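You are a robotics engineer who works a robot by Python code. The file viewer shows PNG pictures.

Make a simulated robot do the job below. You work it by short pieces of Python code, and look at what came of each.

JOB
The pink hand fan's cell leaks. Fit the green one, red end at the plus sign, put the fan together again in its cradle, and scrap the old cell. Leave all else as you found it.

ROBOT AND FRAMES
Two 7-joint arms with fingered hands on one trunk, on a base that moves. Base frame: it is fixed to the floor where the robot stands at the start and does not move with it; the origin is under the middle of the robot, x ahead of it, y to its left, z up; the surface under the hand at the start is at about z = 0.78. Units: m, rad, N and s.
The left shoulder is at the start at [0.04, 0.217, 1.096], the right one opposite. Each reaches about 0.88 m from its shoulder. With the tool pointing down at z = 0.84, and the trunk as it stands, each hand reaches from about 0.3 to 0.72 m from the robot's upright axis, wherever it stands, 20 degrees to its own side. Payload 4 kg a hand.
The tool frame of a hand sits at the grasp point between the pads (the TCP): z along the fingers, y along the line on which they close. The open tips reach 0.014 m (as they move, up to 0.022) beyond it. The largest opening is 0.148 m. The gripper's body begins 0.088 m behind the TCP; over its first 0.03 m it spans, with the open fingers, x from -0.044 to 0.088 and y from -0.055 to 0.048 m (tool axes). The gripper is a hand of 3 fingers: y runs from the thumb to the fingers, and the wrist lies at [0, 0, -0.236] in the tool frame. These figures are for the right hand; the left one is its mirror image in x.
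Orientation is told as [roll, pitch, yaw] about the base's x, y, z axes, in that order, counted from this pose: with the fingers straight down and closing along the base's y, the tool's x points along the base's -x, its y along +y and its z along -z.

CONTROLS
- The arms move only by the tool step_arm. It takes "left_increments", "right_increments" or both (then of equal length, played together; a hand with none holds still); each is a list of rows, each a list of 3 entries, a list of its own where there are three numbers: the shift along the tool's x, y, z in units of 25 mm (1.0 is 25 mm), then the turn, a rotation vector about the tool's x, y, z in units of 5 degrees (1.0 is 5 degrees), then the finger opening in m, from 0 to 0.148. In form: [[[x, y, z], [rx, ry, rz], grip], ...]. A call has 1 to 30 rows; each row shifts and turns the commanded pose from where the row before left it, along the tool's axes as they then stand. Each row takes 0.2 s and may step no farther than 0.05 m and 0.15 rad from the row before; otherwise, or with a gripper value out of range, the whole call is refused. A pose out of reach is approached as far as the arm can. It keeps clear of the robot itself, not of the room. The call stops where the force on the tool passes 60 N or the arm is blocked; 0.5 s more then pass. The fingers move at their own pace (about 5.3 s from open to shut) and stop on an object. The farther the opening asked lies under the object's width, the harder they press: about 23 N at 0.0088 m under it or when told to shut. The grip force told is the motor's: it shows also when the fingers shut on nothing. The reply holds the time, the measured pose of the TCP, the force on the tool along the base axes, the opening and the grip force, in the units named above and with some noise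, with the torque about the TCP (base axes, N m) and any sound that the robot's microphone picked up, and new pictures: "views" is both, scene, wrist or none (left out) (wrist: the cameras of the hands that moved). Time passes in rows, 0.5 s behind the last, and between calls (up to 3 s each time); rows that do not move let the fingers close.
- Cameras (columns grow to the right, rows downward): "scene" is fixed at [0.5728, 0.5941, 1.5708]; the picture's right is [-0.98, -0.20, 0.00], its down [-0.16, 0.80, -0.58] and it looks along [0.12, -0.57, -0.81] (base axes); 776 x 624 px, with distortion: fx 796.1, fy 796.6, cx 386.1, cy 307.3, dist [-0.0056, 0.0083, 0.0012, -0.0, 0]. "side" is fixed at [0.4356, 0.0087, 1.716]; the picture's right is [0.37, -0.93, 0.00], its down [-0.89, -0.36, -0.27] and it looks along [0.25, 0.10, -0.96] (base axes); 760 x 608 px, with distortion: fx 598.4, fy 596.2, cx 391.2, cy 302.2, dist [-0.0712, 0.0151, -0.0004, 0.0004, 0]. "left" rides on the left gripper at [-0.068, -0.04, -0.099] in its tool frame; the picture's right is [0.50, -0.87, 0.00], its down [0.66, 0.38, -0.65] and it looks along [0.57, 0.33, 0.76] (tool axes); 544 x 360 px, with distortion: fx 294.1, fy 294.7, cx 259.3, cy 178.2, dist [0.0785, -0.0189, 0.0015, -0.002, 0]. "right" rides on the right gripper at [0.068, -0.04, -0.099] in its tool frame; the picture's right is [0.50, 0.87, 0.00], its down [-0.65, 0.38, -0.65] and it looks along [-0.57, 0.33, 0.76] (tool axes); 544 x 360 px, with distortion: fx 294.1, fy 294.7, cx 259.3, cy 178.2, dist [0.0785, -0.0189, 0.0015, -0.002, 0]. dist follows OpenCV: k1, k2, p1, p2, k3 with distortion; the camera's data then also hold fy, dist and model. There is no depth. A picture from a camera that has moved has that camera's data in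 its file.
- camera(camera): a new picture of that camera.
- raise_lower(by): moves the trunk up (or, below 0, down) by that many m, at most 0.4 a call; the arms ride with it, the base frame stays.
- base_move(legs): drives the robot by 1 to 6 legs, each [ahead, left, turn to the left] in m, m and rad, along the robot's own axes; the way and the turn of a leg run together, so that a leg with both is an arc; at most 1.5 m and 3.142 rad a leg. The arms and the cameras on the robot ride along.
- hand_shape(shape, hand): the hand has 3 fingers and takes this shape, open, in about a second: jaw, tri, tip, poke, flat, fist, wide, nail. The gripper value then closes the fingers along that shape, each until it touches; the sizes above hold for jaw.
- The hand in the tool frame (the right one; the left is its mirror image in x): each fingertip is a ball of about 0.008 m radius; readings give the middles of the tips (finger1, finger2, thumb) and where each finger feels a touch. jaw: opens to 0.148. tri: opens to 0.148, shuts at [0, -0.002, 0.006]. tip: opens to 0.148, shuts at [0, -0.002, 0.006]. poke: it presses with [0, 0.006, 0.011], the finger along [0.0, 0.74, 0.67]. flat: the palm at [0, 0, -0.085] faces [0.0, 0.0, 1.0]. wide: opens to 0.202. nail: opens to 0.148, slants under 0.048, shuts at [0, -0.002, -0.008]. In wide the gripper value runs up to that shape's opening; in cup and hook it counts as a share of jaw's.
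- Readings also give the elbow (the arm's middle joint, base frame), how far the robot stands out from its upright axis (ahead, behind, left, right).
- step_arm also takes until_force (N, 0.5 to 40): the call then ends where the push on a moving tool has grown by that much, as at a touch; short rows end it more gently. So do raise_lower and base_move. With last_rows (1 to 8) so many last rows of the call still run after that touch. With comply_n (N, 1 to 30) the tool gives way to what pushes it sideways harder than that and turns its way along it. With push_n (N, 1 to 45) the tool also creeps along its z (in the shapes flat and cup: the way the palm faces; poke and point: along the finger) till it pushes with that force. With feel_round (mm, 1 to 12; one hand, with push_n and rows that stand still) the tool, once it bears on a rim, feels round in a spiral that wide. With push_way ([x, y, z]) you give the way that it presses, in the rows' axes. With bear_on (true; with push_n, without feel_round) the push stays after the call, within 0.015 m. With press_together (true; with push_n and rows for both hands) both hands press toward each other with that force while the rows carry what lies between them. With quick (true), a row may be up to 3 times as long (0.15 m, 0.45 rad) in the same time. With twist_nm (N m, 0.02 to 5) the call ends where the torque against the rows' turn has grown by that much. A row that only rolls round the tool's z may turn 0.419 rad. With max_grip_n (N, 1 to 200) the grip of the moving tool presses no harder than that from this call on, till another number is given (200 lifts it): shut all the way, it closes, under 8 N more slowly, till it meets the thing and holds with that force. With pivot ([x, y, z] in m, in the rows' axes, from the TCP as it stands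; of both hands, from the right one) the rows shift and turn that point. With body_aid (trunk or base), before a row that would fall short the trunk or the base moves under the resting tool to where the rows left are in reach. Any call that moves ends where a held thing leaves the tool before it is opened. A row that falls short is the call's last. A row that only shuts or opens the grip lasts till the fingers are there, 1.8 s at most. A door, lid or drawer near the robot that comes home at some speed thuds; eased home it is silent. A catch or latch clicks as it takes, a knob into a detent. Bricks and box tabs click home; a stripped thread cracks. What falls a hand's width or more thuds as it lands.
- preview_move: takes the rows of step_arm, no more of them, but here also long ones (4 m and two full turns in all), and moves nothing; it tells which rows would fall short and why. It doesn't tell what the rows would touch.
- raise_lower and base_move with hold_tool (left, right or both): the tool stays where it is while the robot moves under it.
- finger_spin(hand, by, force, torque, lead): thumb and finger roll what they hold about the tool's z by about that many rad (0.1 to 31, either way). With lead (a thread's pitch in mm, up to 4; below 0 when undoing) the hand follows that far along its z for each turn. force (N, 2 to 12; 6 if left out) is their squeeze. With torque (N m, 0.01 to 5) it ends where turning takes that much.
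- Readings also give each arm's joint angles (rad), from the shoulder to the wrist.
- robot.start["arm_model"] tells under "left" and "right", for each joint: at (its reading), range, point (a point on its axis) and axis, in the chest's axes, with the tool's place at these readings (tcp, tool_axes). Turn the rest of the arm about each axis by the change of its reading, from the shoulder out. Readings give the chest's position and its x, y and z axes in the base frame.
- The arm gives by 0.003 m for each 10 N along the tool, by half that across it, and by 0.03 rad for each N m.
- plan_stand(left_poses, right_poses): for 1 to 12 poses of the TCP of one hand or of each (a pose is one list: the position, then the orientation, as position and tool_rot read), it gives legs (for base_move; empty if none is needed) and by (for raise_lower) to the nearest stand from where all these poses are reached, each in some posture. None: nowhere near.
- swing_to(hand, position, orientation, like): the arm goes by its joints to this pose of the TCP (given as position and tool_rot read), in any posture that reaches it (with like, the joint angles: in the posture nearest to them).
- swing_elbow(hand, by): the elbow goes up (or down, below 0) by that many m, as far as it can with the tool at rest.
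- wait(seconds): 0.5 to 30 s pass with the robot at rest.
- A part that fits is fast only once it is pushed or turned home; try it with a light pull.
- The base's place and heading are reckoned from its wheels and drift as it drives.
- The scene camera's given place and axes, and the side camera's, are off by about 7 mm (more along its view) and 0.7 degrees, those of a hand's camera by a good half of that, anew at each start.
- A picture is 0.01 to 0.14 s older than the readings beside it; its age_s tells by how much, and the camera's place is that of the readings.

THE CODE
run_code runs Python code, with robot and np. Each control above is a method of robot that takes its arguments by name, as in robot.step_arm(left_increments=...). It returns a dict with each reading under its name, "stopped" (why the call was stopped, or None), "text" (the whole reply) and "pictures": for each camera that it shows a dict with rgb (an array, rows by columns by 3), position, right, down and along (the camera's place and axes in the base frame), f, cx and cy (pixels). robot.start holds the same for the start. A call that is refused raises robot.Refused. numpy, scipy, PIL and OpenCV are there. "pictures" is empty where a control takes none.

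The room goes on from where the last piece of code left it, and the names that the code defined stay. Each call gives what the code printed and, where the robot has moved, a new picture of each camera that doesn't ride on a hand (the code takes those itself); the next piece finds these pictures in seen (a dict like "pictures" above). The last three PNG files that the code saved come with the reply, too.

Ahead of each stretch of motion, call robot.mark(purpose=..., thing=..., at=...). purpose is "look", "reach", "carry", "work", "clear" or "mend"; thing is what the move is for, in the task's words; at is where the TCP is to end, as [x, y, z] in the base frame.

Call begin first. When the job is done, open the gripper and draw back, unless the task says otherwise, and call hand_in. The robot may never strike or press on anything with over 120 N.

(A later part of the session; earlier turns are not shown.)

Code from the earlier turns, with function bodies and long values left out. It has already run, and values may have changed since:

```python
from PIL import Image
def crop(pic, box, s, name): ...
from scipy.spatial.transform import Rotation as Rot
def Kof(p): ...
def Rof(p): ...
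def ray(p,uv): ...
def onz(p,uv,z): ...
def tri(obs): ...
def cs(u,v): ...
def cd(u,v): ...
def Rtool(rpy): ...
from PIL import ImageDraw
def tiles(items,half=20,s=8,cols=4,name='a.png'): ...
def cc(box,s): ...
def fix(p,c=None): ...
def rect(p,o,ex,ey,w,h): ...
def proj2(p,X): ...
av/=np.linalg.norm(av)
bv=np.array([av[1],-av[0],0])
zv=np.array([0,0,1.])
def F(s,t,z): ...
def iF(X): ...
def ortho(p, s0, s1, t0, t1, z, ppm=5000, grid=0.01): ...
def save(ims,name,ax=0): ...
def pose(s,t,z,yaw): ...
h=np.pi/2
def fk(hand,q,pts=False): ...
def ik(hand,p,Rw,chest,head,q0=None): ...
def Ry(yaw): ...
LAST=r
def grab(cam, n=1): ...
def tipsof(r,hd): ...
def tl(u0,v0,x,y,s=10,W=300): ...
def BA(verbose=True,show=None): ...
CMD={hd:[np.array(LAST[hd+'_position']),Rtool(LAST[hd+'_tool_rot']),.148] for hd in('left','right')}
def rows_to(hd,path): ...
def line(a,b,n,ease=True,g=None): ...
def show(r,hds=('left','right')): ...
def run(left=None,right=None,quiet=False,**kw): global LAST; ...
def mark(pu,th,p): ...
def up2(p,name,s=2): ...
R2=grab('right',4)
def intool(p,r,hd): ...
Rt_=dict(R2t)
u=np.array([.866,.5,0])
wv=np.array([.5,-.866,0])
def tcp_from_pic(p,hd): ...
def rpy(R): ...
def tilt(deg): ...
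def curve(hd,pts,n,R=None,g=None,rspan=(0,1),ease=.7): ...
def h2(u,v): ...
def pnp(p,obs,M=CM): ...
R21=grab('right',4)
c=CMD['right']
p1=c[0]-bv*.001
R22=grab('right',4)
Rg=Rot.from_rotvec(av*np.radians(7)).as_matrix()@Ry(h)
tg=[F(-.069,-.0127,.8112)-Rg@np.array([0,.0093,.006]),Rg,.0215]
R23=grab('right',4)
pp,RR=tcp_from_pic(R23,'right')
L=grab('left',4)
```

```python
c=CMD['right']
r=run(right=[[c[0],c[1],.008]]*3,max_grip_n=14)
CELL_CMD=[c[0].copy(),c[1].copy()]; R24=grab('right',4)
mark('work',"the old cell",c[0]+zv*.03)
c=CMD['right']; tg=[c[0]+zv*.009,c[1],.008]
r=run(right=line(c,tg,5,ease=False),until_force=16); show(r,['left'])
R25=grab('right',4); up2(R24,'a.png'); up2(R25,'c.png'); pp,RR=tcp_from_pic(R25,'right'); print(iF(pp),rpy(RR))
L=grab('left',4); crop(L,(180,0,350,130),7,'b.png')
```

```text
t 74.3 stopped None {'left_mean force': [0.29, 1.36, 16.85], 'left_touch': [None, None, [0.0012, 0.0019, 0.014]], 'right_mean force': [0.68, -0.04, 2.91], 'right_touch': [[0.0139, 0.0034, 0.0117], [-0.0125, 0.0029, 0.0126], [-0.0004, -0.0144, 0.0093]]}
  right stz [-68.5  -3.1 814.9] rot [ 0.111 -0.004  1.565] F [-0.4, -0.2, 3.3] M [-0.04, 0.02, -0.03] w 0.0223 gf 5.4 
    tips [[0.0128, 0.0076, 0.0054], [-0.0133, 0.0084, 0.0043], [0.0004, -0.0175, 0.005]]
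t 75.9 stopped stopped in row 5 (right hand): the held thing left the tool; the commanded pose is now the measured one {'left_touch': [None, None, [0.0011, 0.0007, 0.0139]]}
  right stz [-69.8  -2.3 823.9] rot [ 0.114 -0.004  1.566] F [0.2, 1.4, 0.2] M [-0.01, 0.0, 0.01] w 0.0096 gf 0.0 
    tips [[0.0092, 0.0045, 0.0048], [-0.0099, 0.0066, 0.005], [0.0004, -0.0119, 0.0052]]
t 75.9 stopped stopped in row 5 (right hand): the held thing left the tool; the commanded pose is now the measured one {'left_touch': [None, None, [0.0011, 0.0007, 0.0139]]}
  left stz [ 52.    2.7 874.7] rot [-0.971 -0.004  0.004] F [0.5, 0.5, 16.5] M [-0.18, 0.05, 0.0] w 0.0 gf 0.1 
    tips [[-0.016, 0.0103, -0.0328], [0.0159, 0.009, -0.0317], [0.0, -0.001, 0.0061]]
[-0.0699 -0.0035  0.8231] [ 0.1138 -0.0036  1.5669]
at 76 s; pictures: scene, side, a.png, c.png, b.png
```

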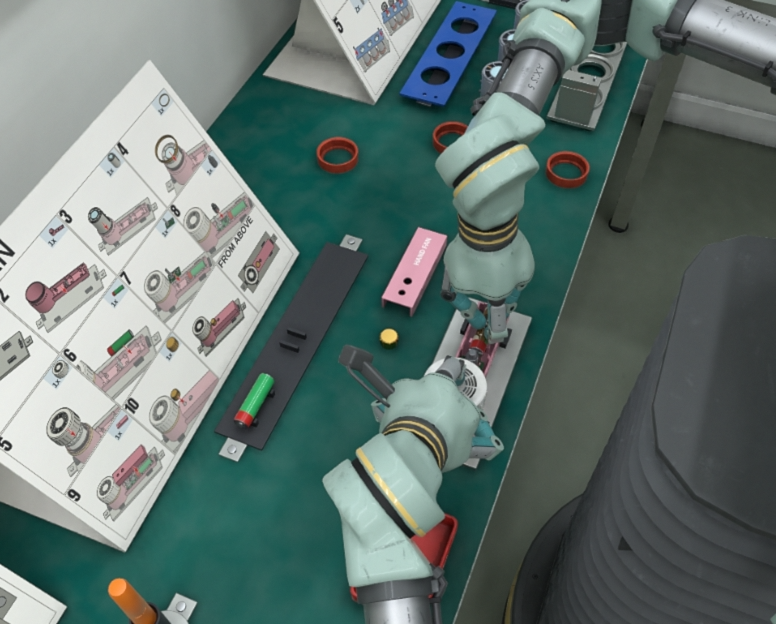

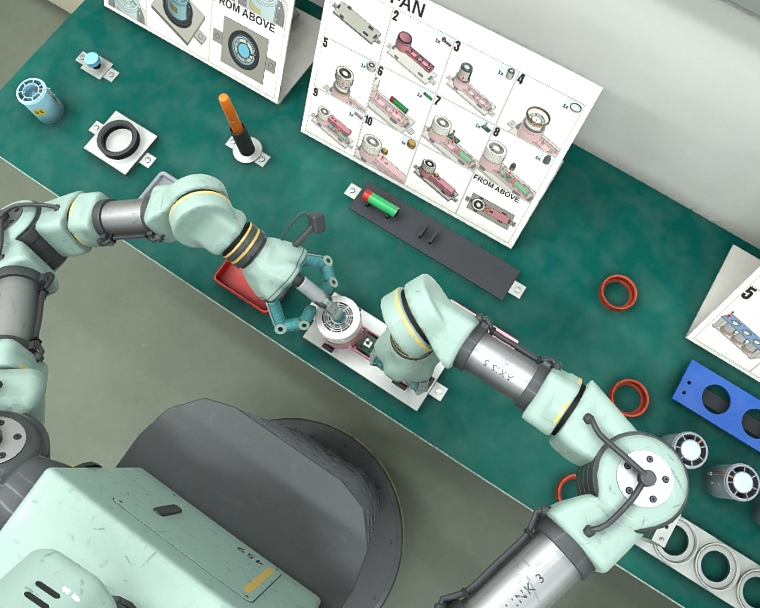

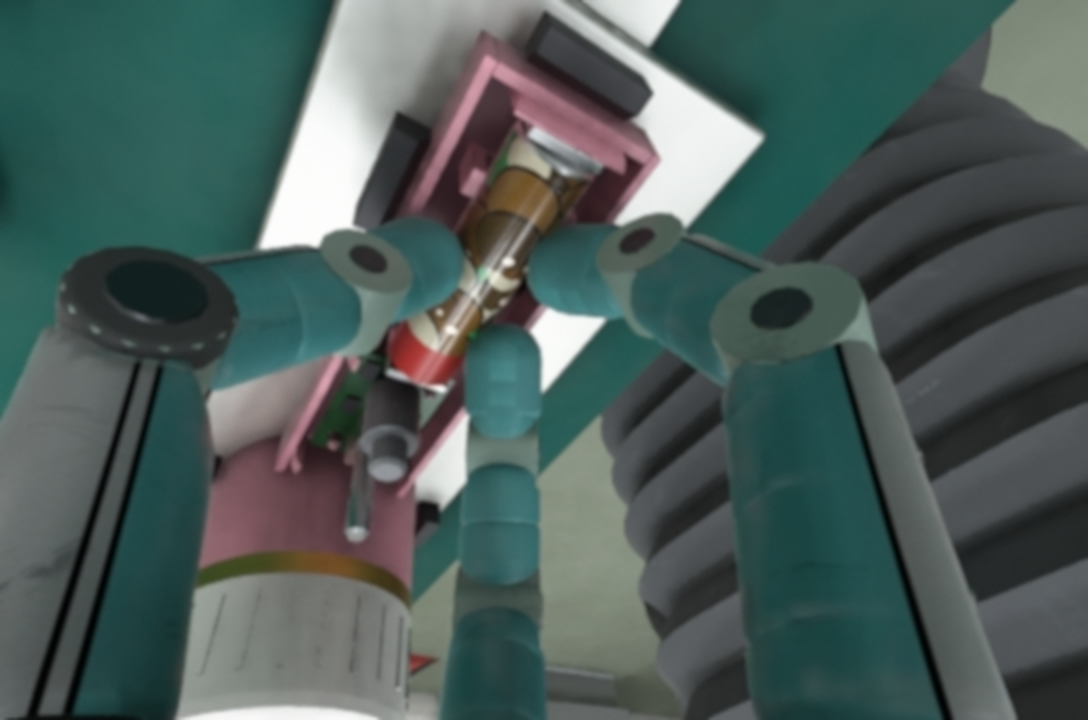

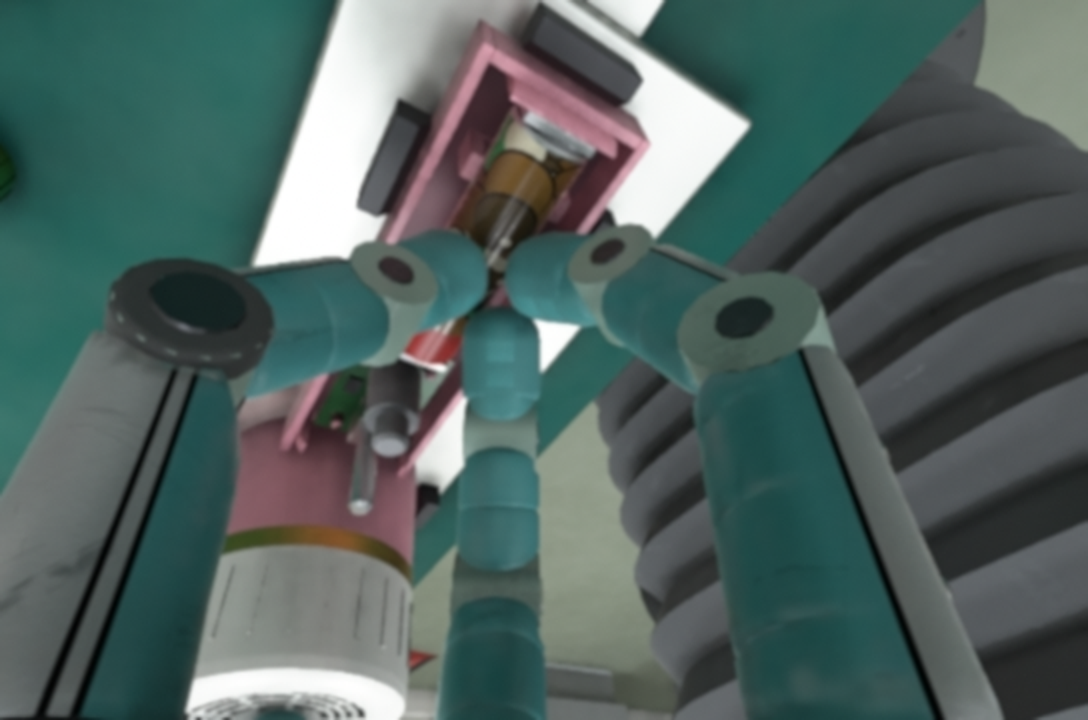

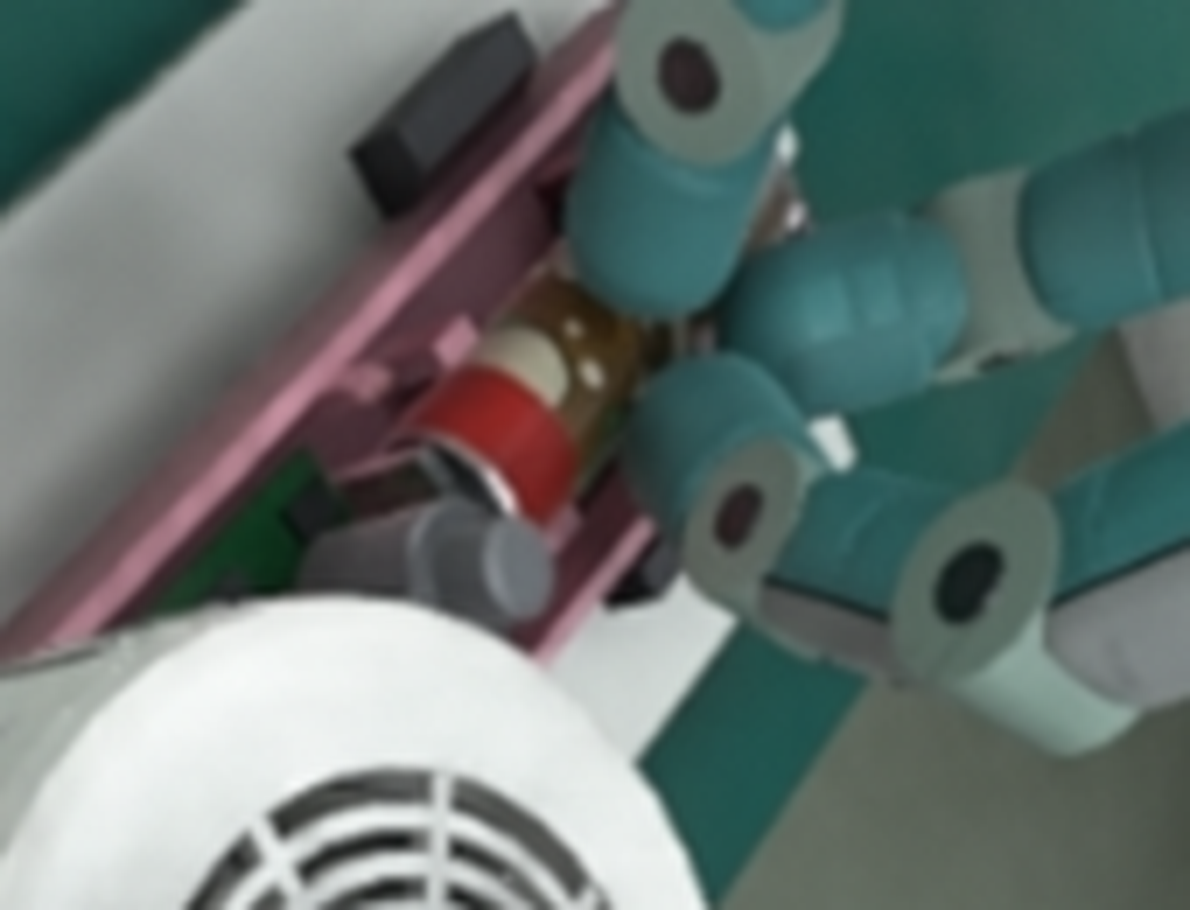

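```python
CMD['right'][0]=(pp+np.array(LAST['right_position']))/2; CMD['right'][1]=Rtool(LAST['right_tool_rot'])
mark('mend',"the old cell",F(-.069,-.0035,.805))
r=run(right=line(CMD['right'],[F(-.069,-.0035,.832),Ry(h),.03],3))
r=robot.hand_shape(shape='nail',hand='right'); show(r,['right'])
c=CMD['right']; r=run(right=[[c[0],c[1],.034]]*2+line(c,[F(-.069,-.0035,.822),Ry(h),.034],4))
R26=grab('right',4); up2(R26,'a.png'); pp,RR=tcp_from_pic(R26,'right'); print(iF(pp),rpy(RR))
L=grab('left',4); up2(L,'b.png')
```

```text
t 77.0 stopped None {'left_touch': [None, None, [0.0008, 0.0015, 0.0148]]}
  right stz [-68.4  -3.2 831.3] rot [ 0.002 -0.005  1.568] F [0.4, 0.1, 1.1] M [-0.02, -0.01, 0.05] w 0.0304 gf 0.1 
    tips [[0.0192, 0.0115, 0.0059], [-0.0195, 0.0114, 0.0057], [0.0, -0.023, 0.0055]]
t 77.9 stopped None {'left_touch': [None, None, [0.001, 0.0018, 0.0145]]}
  right stz [-68.2  -3.1 831.3] rot [ 0.002 -0.005  1.568] F [1.0, 0.2, -0.9] M [0.0, 0.01, -0.02] w 0.1385 gf 0.0 
    tips [[0.0704, 0.0397, 0.0062], [-0.0711, 0.0398, 0.006], [0.0006, -0.0813, 0.0064]]
t 81.9 stopped None {'left_touch': [None, None, [0.0006, 0.0021, 0.0143]]}
  right stz [-67.7  -2.9 820.1] rot [ 0.004 -0.005  1.568] F [1.0, -0.2, -0.5] M [0.02, 0.0, 0.0] w 0.0339 gf 0.1 
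    tips [[0.0208, 0.0123, -0.0076], [-0.0217, 0.0134, -0.0074], [-0.0002, -0.0255, -0.0073]]
[-0.0697 -0.004   0.8197] [ 0.0036 -0.0053  1.5679]
at 82 s; pictures: scene, side, a.png, b.png
```

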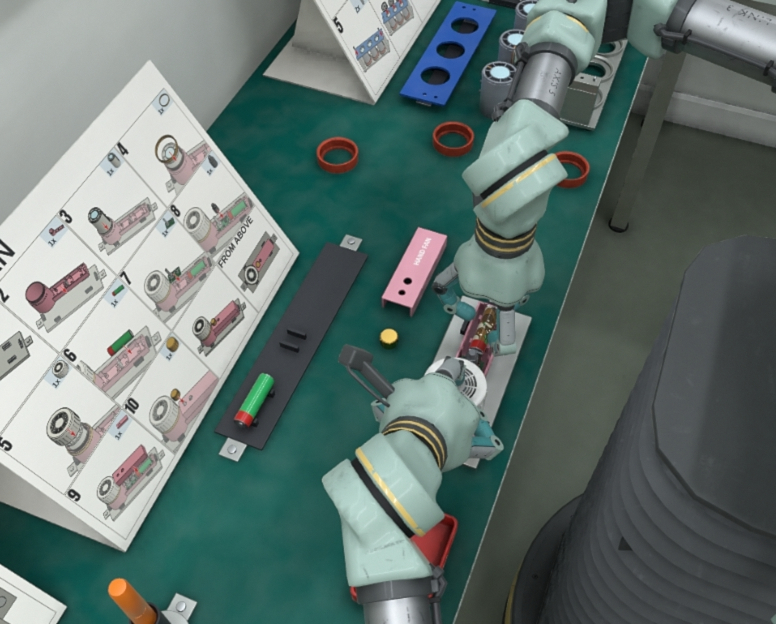

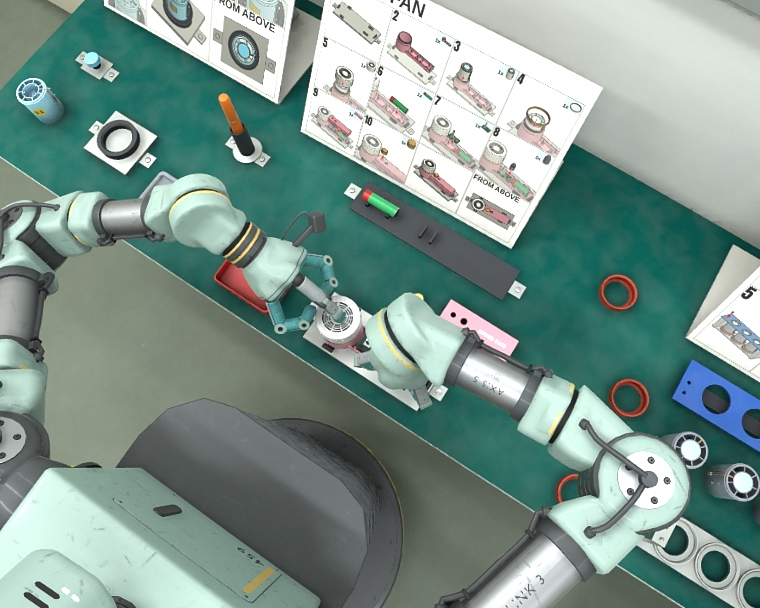

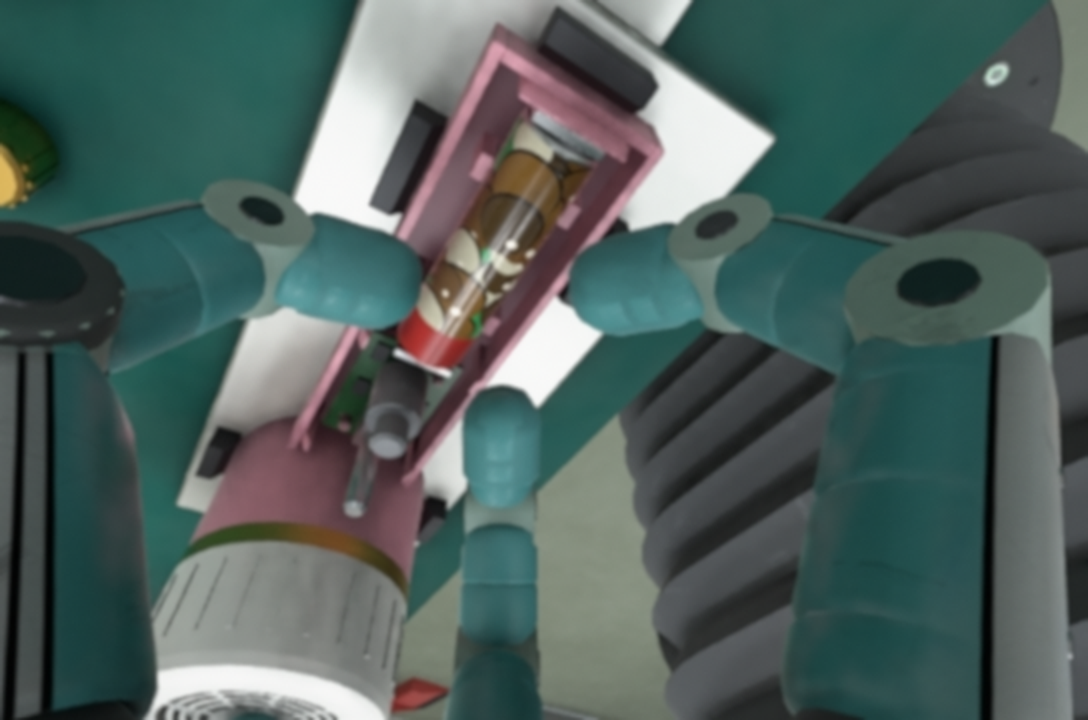

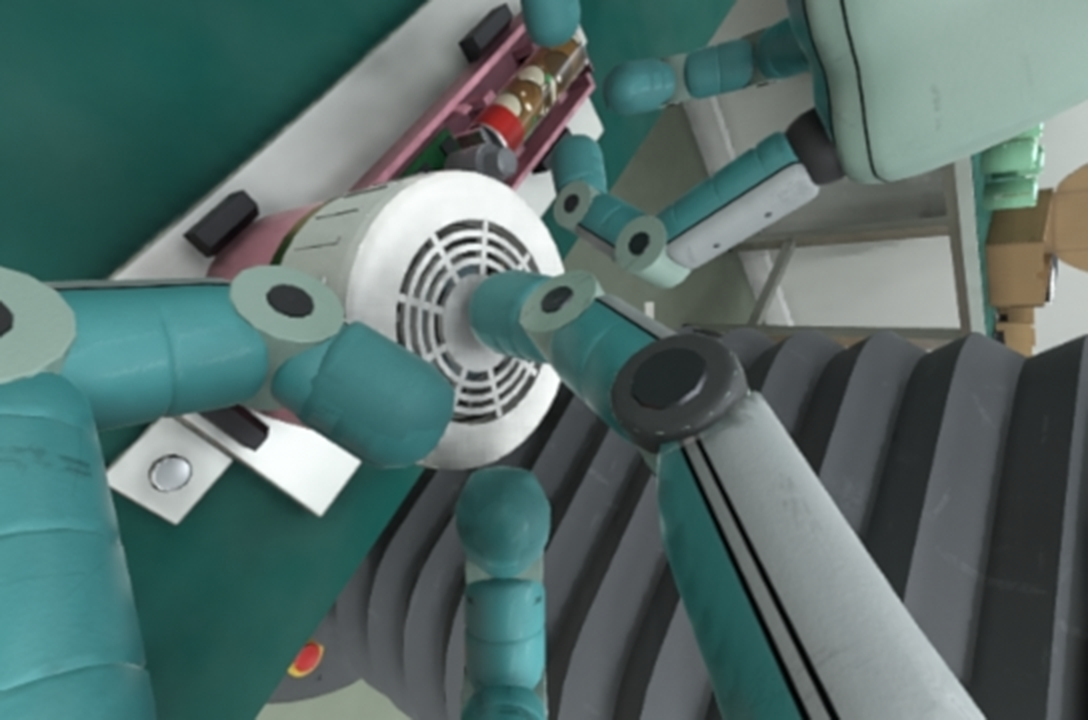

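```python
c_=fix(Rt_)
for nm,uv in(('distal nail',(717,224)),('mid nail',(938,284)),('distal jaw',(680,216)),('mid jaw',(830,294)),('distal open',(961,112)),('mid open',(1005,279))):
    o,d=ray(c_,h2(*uv))
    print(nm,[ (round((X@u)*1000,1),round(X[2]*1000,1)) for X in [o+d*(w-o@wv)/(d@wv) for w in(.008,.009,.010)]])
# side view of finger 1 in its own plane
def fplane(p,w=0):
    q=dict(c_); q['rgb']=p['rgb']
    im=Image.fromarray(rect(q,u*0.0+wv*w+np.array([0,0,-.04]),u*.07,np.array([0,0,.07]),700,700)); d=ImageDraw.Draw(im)
    for i in range(8):
        for j in range(8): d.line([i*100-3,j*100,i*100+3,j*100],fill='yellow'); d.line([i*100,j*100-3,i*100,j*100+3],fill='yellow')
    return np.array(im)
save([fplane(R2),fplane(R26)],'a.png',1)
S=grab('scene',6); crop(S,(420,260,560,380),8,'b.png')
```

```text
distal nail [(np.float64(44.8), np.float64(-15.8)), (np.float64(44.8), np.float64(-17.3)), (np.float64(44.7), np.float64(-18.8))]
mid nail [(np.float64(61.6), np.float64(-44.6)), (np.float64(61.2), np.float64(-45.6)), (np.float64(60.8), np.float64(-46.6))]
distal jaw [(np.float64(40.3), np.float64(-8.8)), (np.float64(40.3), np.float64(-10.5)), (np.float64(40.3), np.float64(-12.2))]
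mid jaw [(np.float64(52.5), np.float64(-40.0)), (np.float64(52.3), np.float64(-41.1)), (np.float64(52.0), np.float64(-42.2))]
distal open [(np.float64(77.4), np.float64(-15.7)), (np.float64(76.8), np.float64(-17.3)), (np.float64(76.1), np.float64(-18.8))]
mid open [(np.float64(66.2), np.float64(-47.2)), (np.float64(65.8), np.float64(-48.1)), (np.float64(65.3), np.float64(-49.1))]
at 82 s; pictures: a.png, b.png
```

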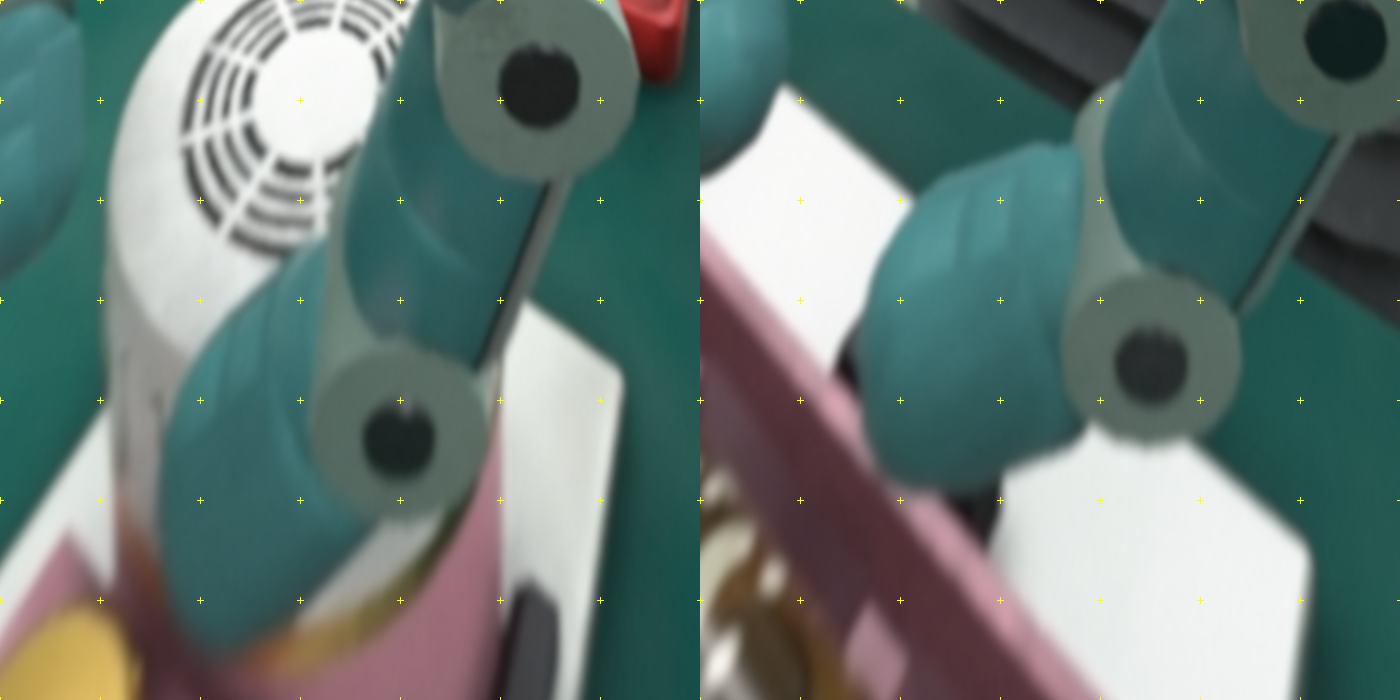

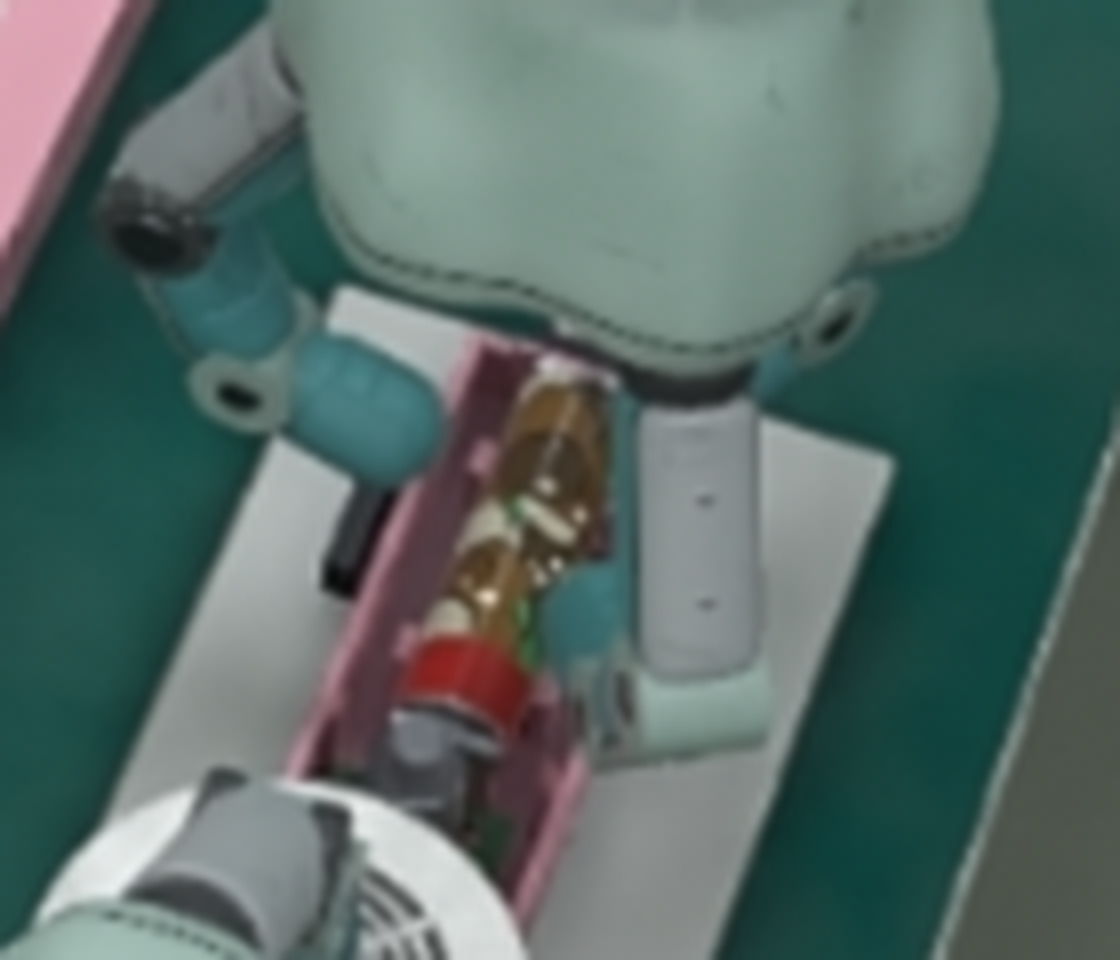

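```python
CMD['right'][0]=(pp+np.array(LAST['right_position']))/2
Rg=Rot.from_rotvec(av*np.radians(4)).as_matrix()@Ry(h)
pg=F(-.0785,-.0138,.8104)-Rg@np.array([0,.0104,-.0075]); print(iF(pg))
pa=line(CMD['right'],[pg+zv*.005,Rg,.0255],4,ease=False)
pa+=line(pa[-1],[pg-zv*.004,Rg,.0255],8,ease=False)
r=run(right=pa,until_force=4); print(iF(tipsof(LAST,'right')))
def touches(hd='right'):
    R=Rtool(LAST[hd+'_tool_rot'])
    for t_ in LAST.get(hd+'_touch',[]): print('  touch',None if t_ is None else (iF(np.array(LAST[hd+'_position'])+R@np.array(t_))*1000).round(1))
touches()
R27=grab('right',4); up2(R27,'a.png'); pp,RR=tcp_from_pic(R27,'right'); print(iF(pp),rpy(RR))
L=grab('left',4); crop(L,(180,0,350,130),7,'b.png')
```

```text
[-0.0785 -0.0039  0.8022]
t 84.5 stopped None {'left_touch': [None, None, [0.0017, 0.0018, 0.0145]], 'right_touch': [None, None, [-0.0004, -0.0229, -0.0013]]}
  right stz [-79.3  -4.6 802.3] rot [0.066 0.003 1.567] F [0.0, 0.4, 3.2] M [-0.03, -0.07, -0.01] w 0.0253 gf 0.1 
    tips [[0.0172, 0.01, -0.0079], [-0.0168, 0.0109, -0.0081], [-0.0002, -0.0197, -0.0098]]
[[-0.0964 -0.0142  0.8109]
 [-0.0624 -0.0149  0.8111]
 [-0.0791  0.0157  0.8108]]
  touch None
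  touch None
  touch [-79.   18.3 802.1]
[-0.0803 -0.004   0.8012] [0.0682 0.0054 1.5672]
at 85 s; pictures: scene, side, a.png, b.png
```

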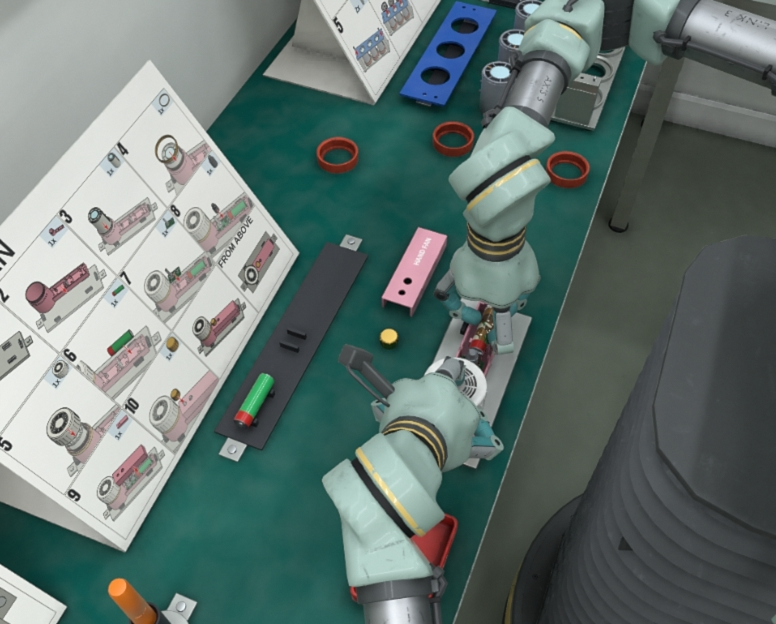

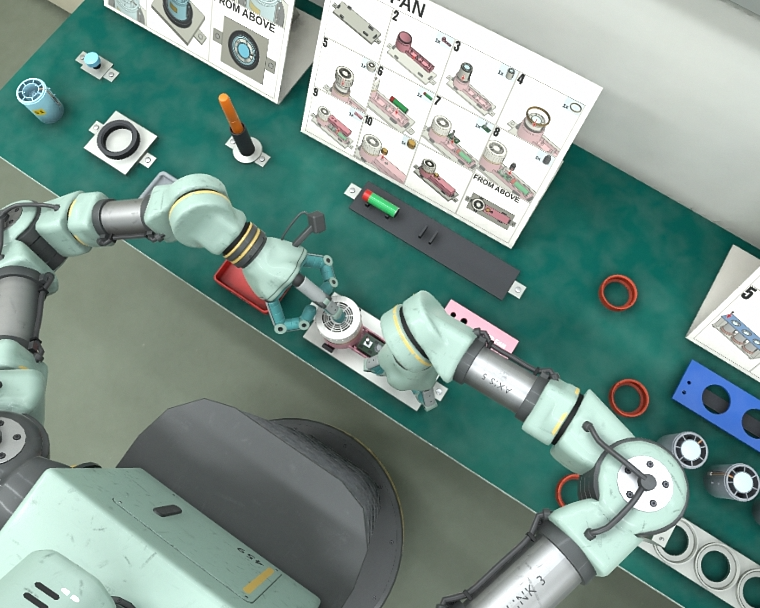

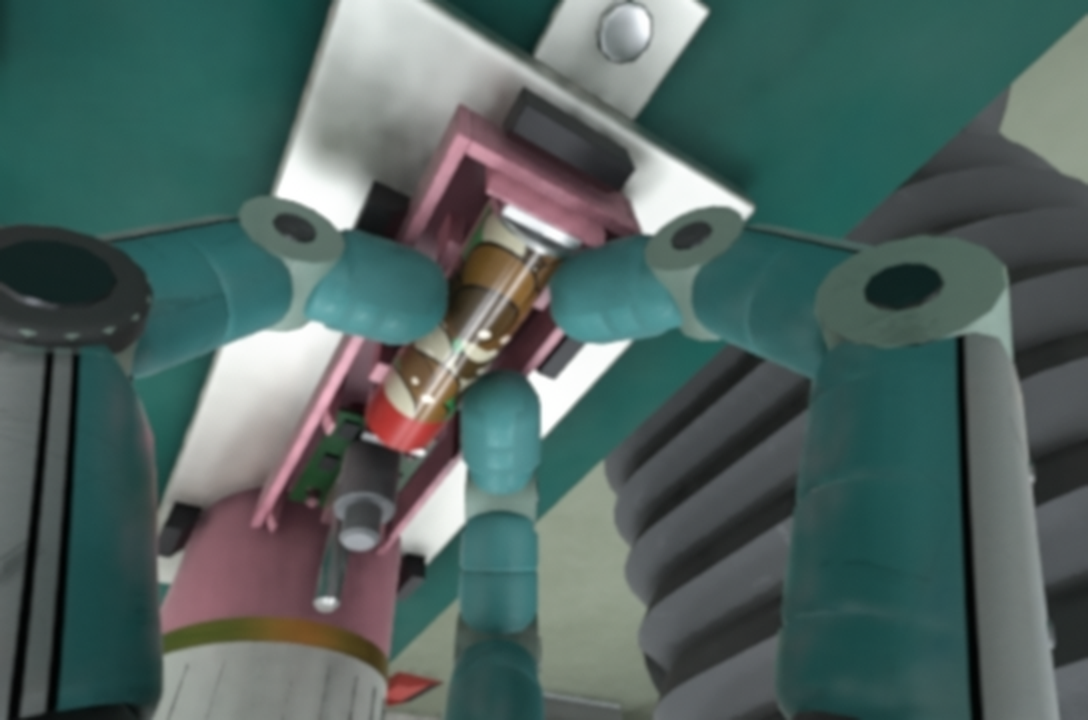

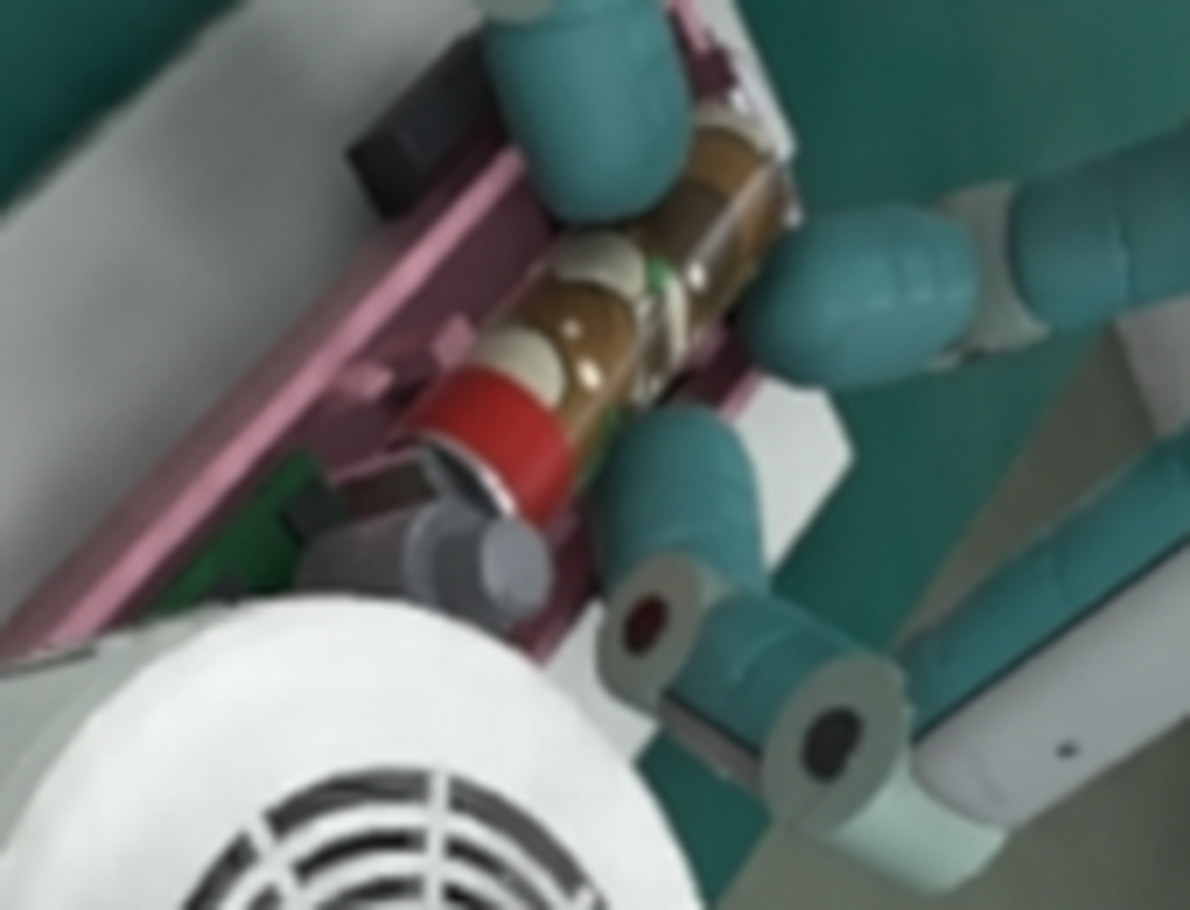

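```python
c=CMD['right']
r=run(right=[[c[0],c[1],.0255]]*3,push_n=7); touches()
c=CMD['right']
r=run(right=[[c[0],c[1],.006]]*5,max_grip_n=20); touches(); print(iF(tipsof(LAST,'right')))
R28=grab('right',4); up2(R28,'a.png'); pp,RR=tcp_from_pic(R28,'right'); print(iF(pp),rpy(RR))
L=grab('left',4); crop(L,(180,0,350,130),7,'b.png')
```

```text
t 85.3 stopped None {'left_mean force': [-0.47, 0.98, 16.77], 'left_touch': [None, None, [0.001, 0.0023, 0.0148]], 'right_mean force': [0.25, -0.97, 5.72], 'right_touch': [None, [-0.0149, 0.0044, -0.0003], [0.0006, -0.0222, -0.0025]]}
  right stz [-79.1  -4.5 802.1] rot [0.065 0.004 1.566] F [-0.2, -1.7, 7.1] M [0.01, -0.17, -0.04] w 0.0253 gf 0.0 
    tips [[0.0166, 0.0121, -0.0082], [-0.0163, 0.0105, -0.0082], [-0.0002, -0.0197, -0.0098]]
  touch None
  touch [-64.1  -8.8 802.6]
  touch [-79.8  17.8 803.2]
t 87.3 stopped None {'left_mean force': [-0.54, 1.09, 16.37], 'left_touch': [None, None, [0.0012, 0.0027, 0.0134]], 'right_mean force': [0.7, -2.46, 6.36], 'right_touch': [[0.003, 0.006, -0.0043], None, [-0.0006, -0.0126, -0.0018]]}
  right stz [-80.2  -3.7 800.7] rot [0.065 0.004 1.566] F [2.1, -4.3, 5.8] M [-0.06, -0.07, 0.0] w 0.0128 gf 18.7 
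    tips [[0.0055, 0.0116, -0.0107], [-0.0004, 0.0009, -0.0176], [0.0007, -0.017, -0.0084]]
  touch [-83.2  -9.5 805.4]
  touch None
  touch [-79.7   8.9 801.7]
[[-0.0857 -0.0147  0.8122]
 [-0.0798 -0.0035  0.8183]
 [-0.081   0.0138  0.808 ]]
[-0.0806 -0.0034  0.8018] [0.063  0.0044 1.5646]
at 87 s; pictures: scene, side, a.png, b.png
```

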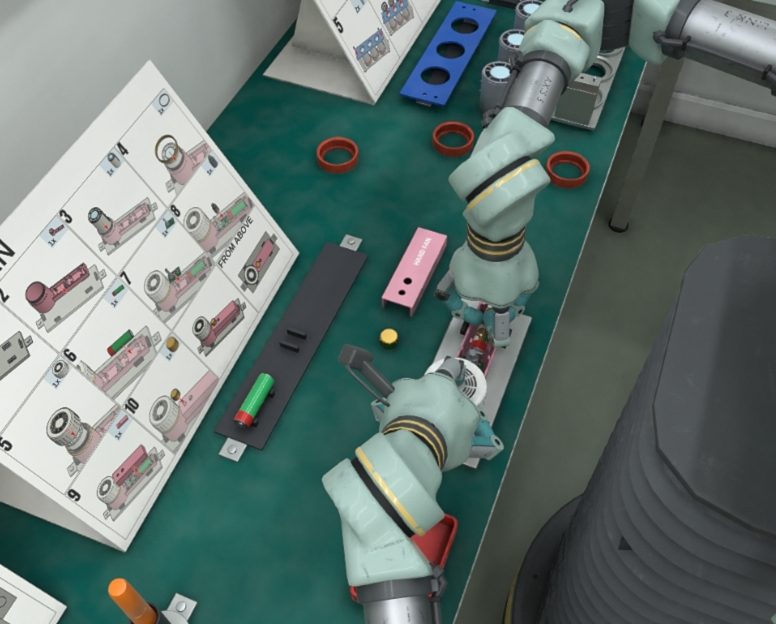

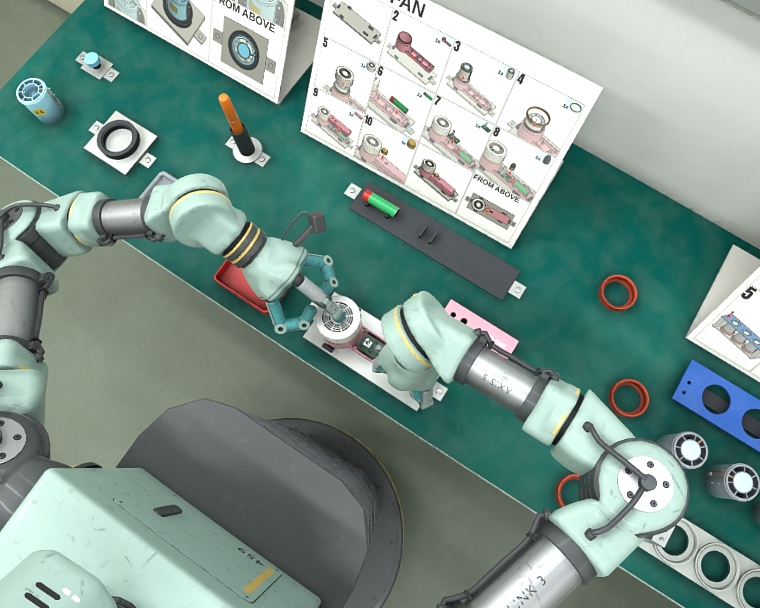

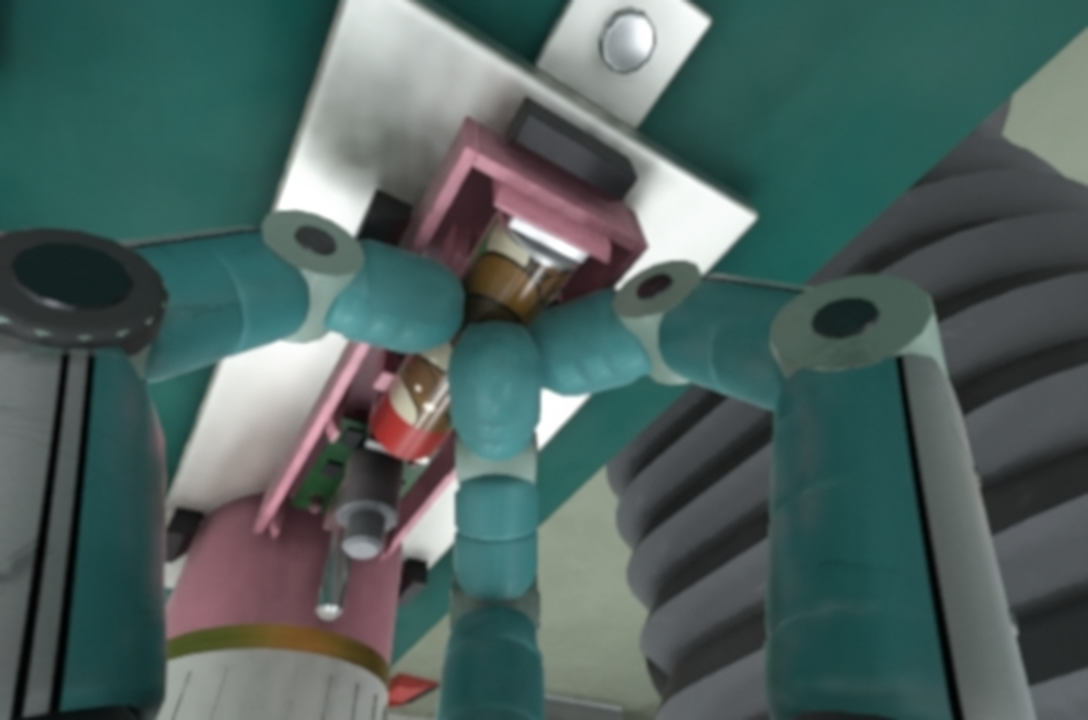

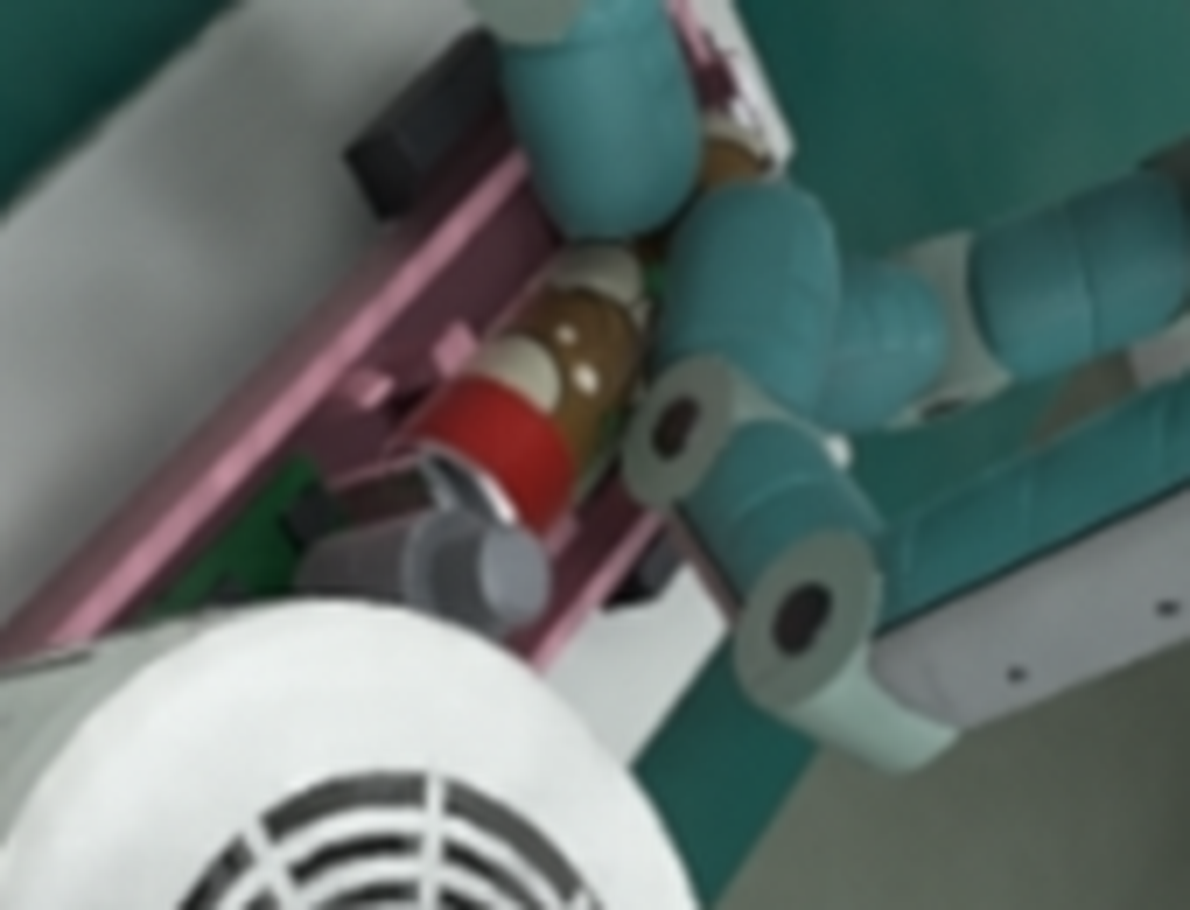

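```python
c=CMD['right']; tg=[c[0]+zv*.008,c[1],.006]
mark('work',"the old cell",c[0]+zv*.03)
r=run(right=line(c,tg,4,ease=False),until_force=22); show(r,['left']); touches()
R29=grab('right',4); up2(R29,'a.png'); pp,RR=tcp_from_pic(R29,'right'); print(iF(pp),rpy(RR))
L=grab('left',4); crop(L,(180,0,350,130),7,'b.png')
```

```text
t 89.3 stopped stopped in row 4 (right hand): the held thing left the tool; the commanded pose is now the measured one {'left_touch': [None, None, [0.0003, 0.0021, 0.0144]], 'right_touch': [[0.0074, -0.0021, -0.0009], None, [-0.003, -0.0073, 0.0014]]}
  right stz [-79.   -2.8 810.1] rot [0.071 0.    1.57 ] F [4.0, 0.6, 3.1] M [-0.01, -0.02, 0.0] w 0.0057 gf 0.1 
    tips [[0.0088, 0.0045, -0.0076], [-0.0089, 0.0048, -0.0086], [-0.0003, -0.0118, -0.0072]]
t 89.3 stopped stopped in row 4 (right hand): the held thing left the tool; the commanded pose is now the measured one {'left_touch': [None, None, [0.0003, 0.0021, 0.0144]], 'right_touch': [[0.0074, -0.0021, -0.0009], None, [-0.003, -0.0073, 0.0014]]}
  left stz [ 52.5   2.8 874.6] rot [-0.971 -0.004  0.003] F [0.2, 0.8, 16.2] M [-0.15, 0.02, -0.05] w 0.0 gf 0.0 
    tips [[-0.016, 0.0103, -0.0328], [0.0159, 0.009, -0.0317], [0.0005, 0.0003, 0.0066]]
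  touch [-86.4  -0.6 810.8]
  touch None
  touch [-76.    4.4 808.2]
[-0.0808 -0.0028  0.8088] [0.0694 0.0011 1.571 ]
at 89 s; pictures: scene, side, a.png, b.png
```

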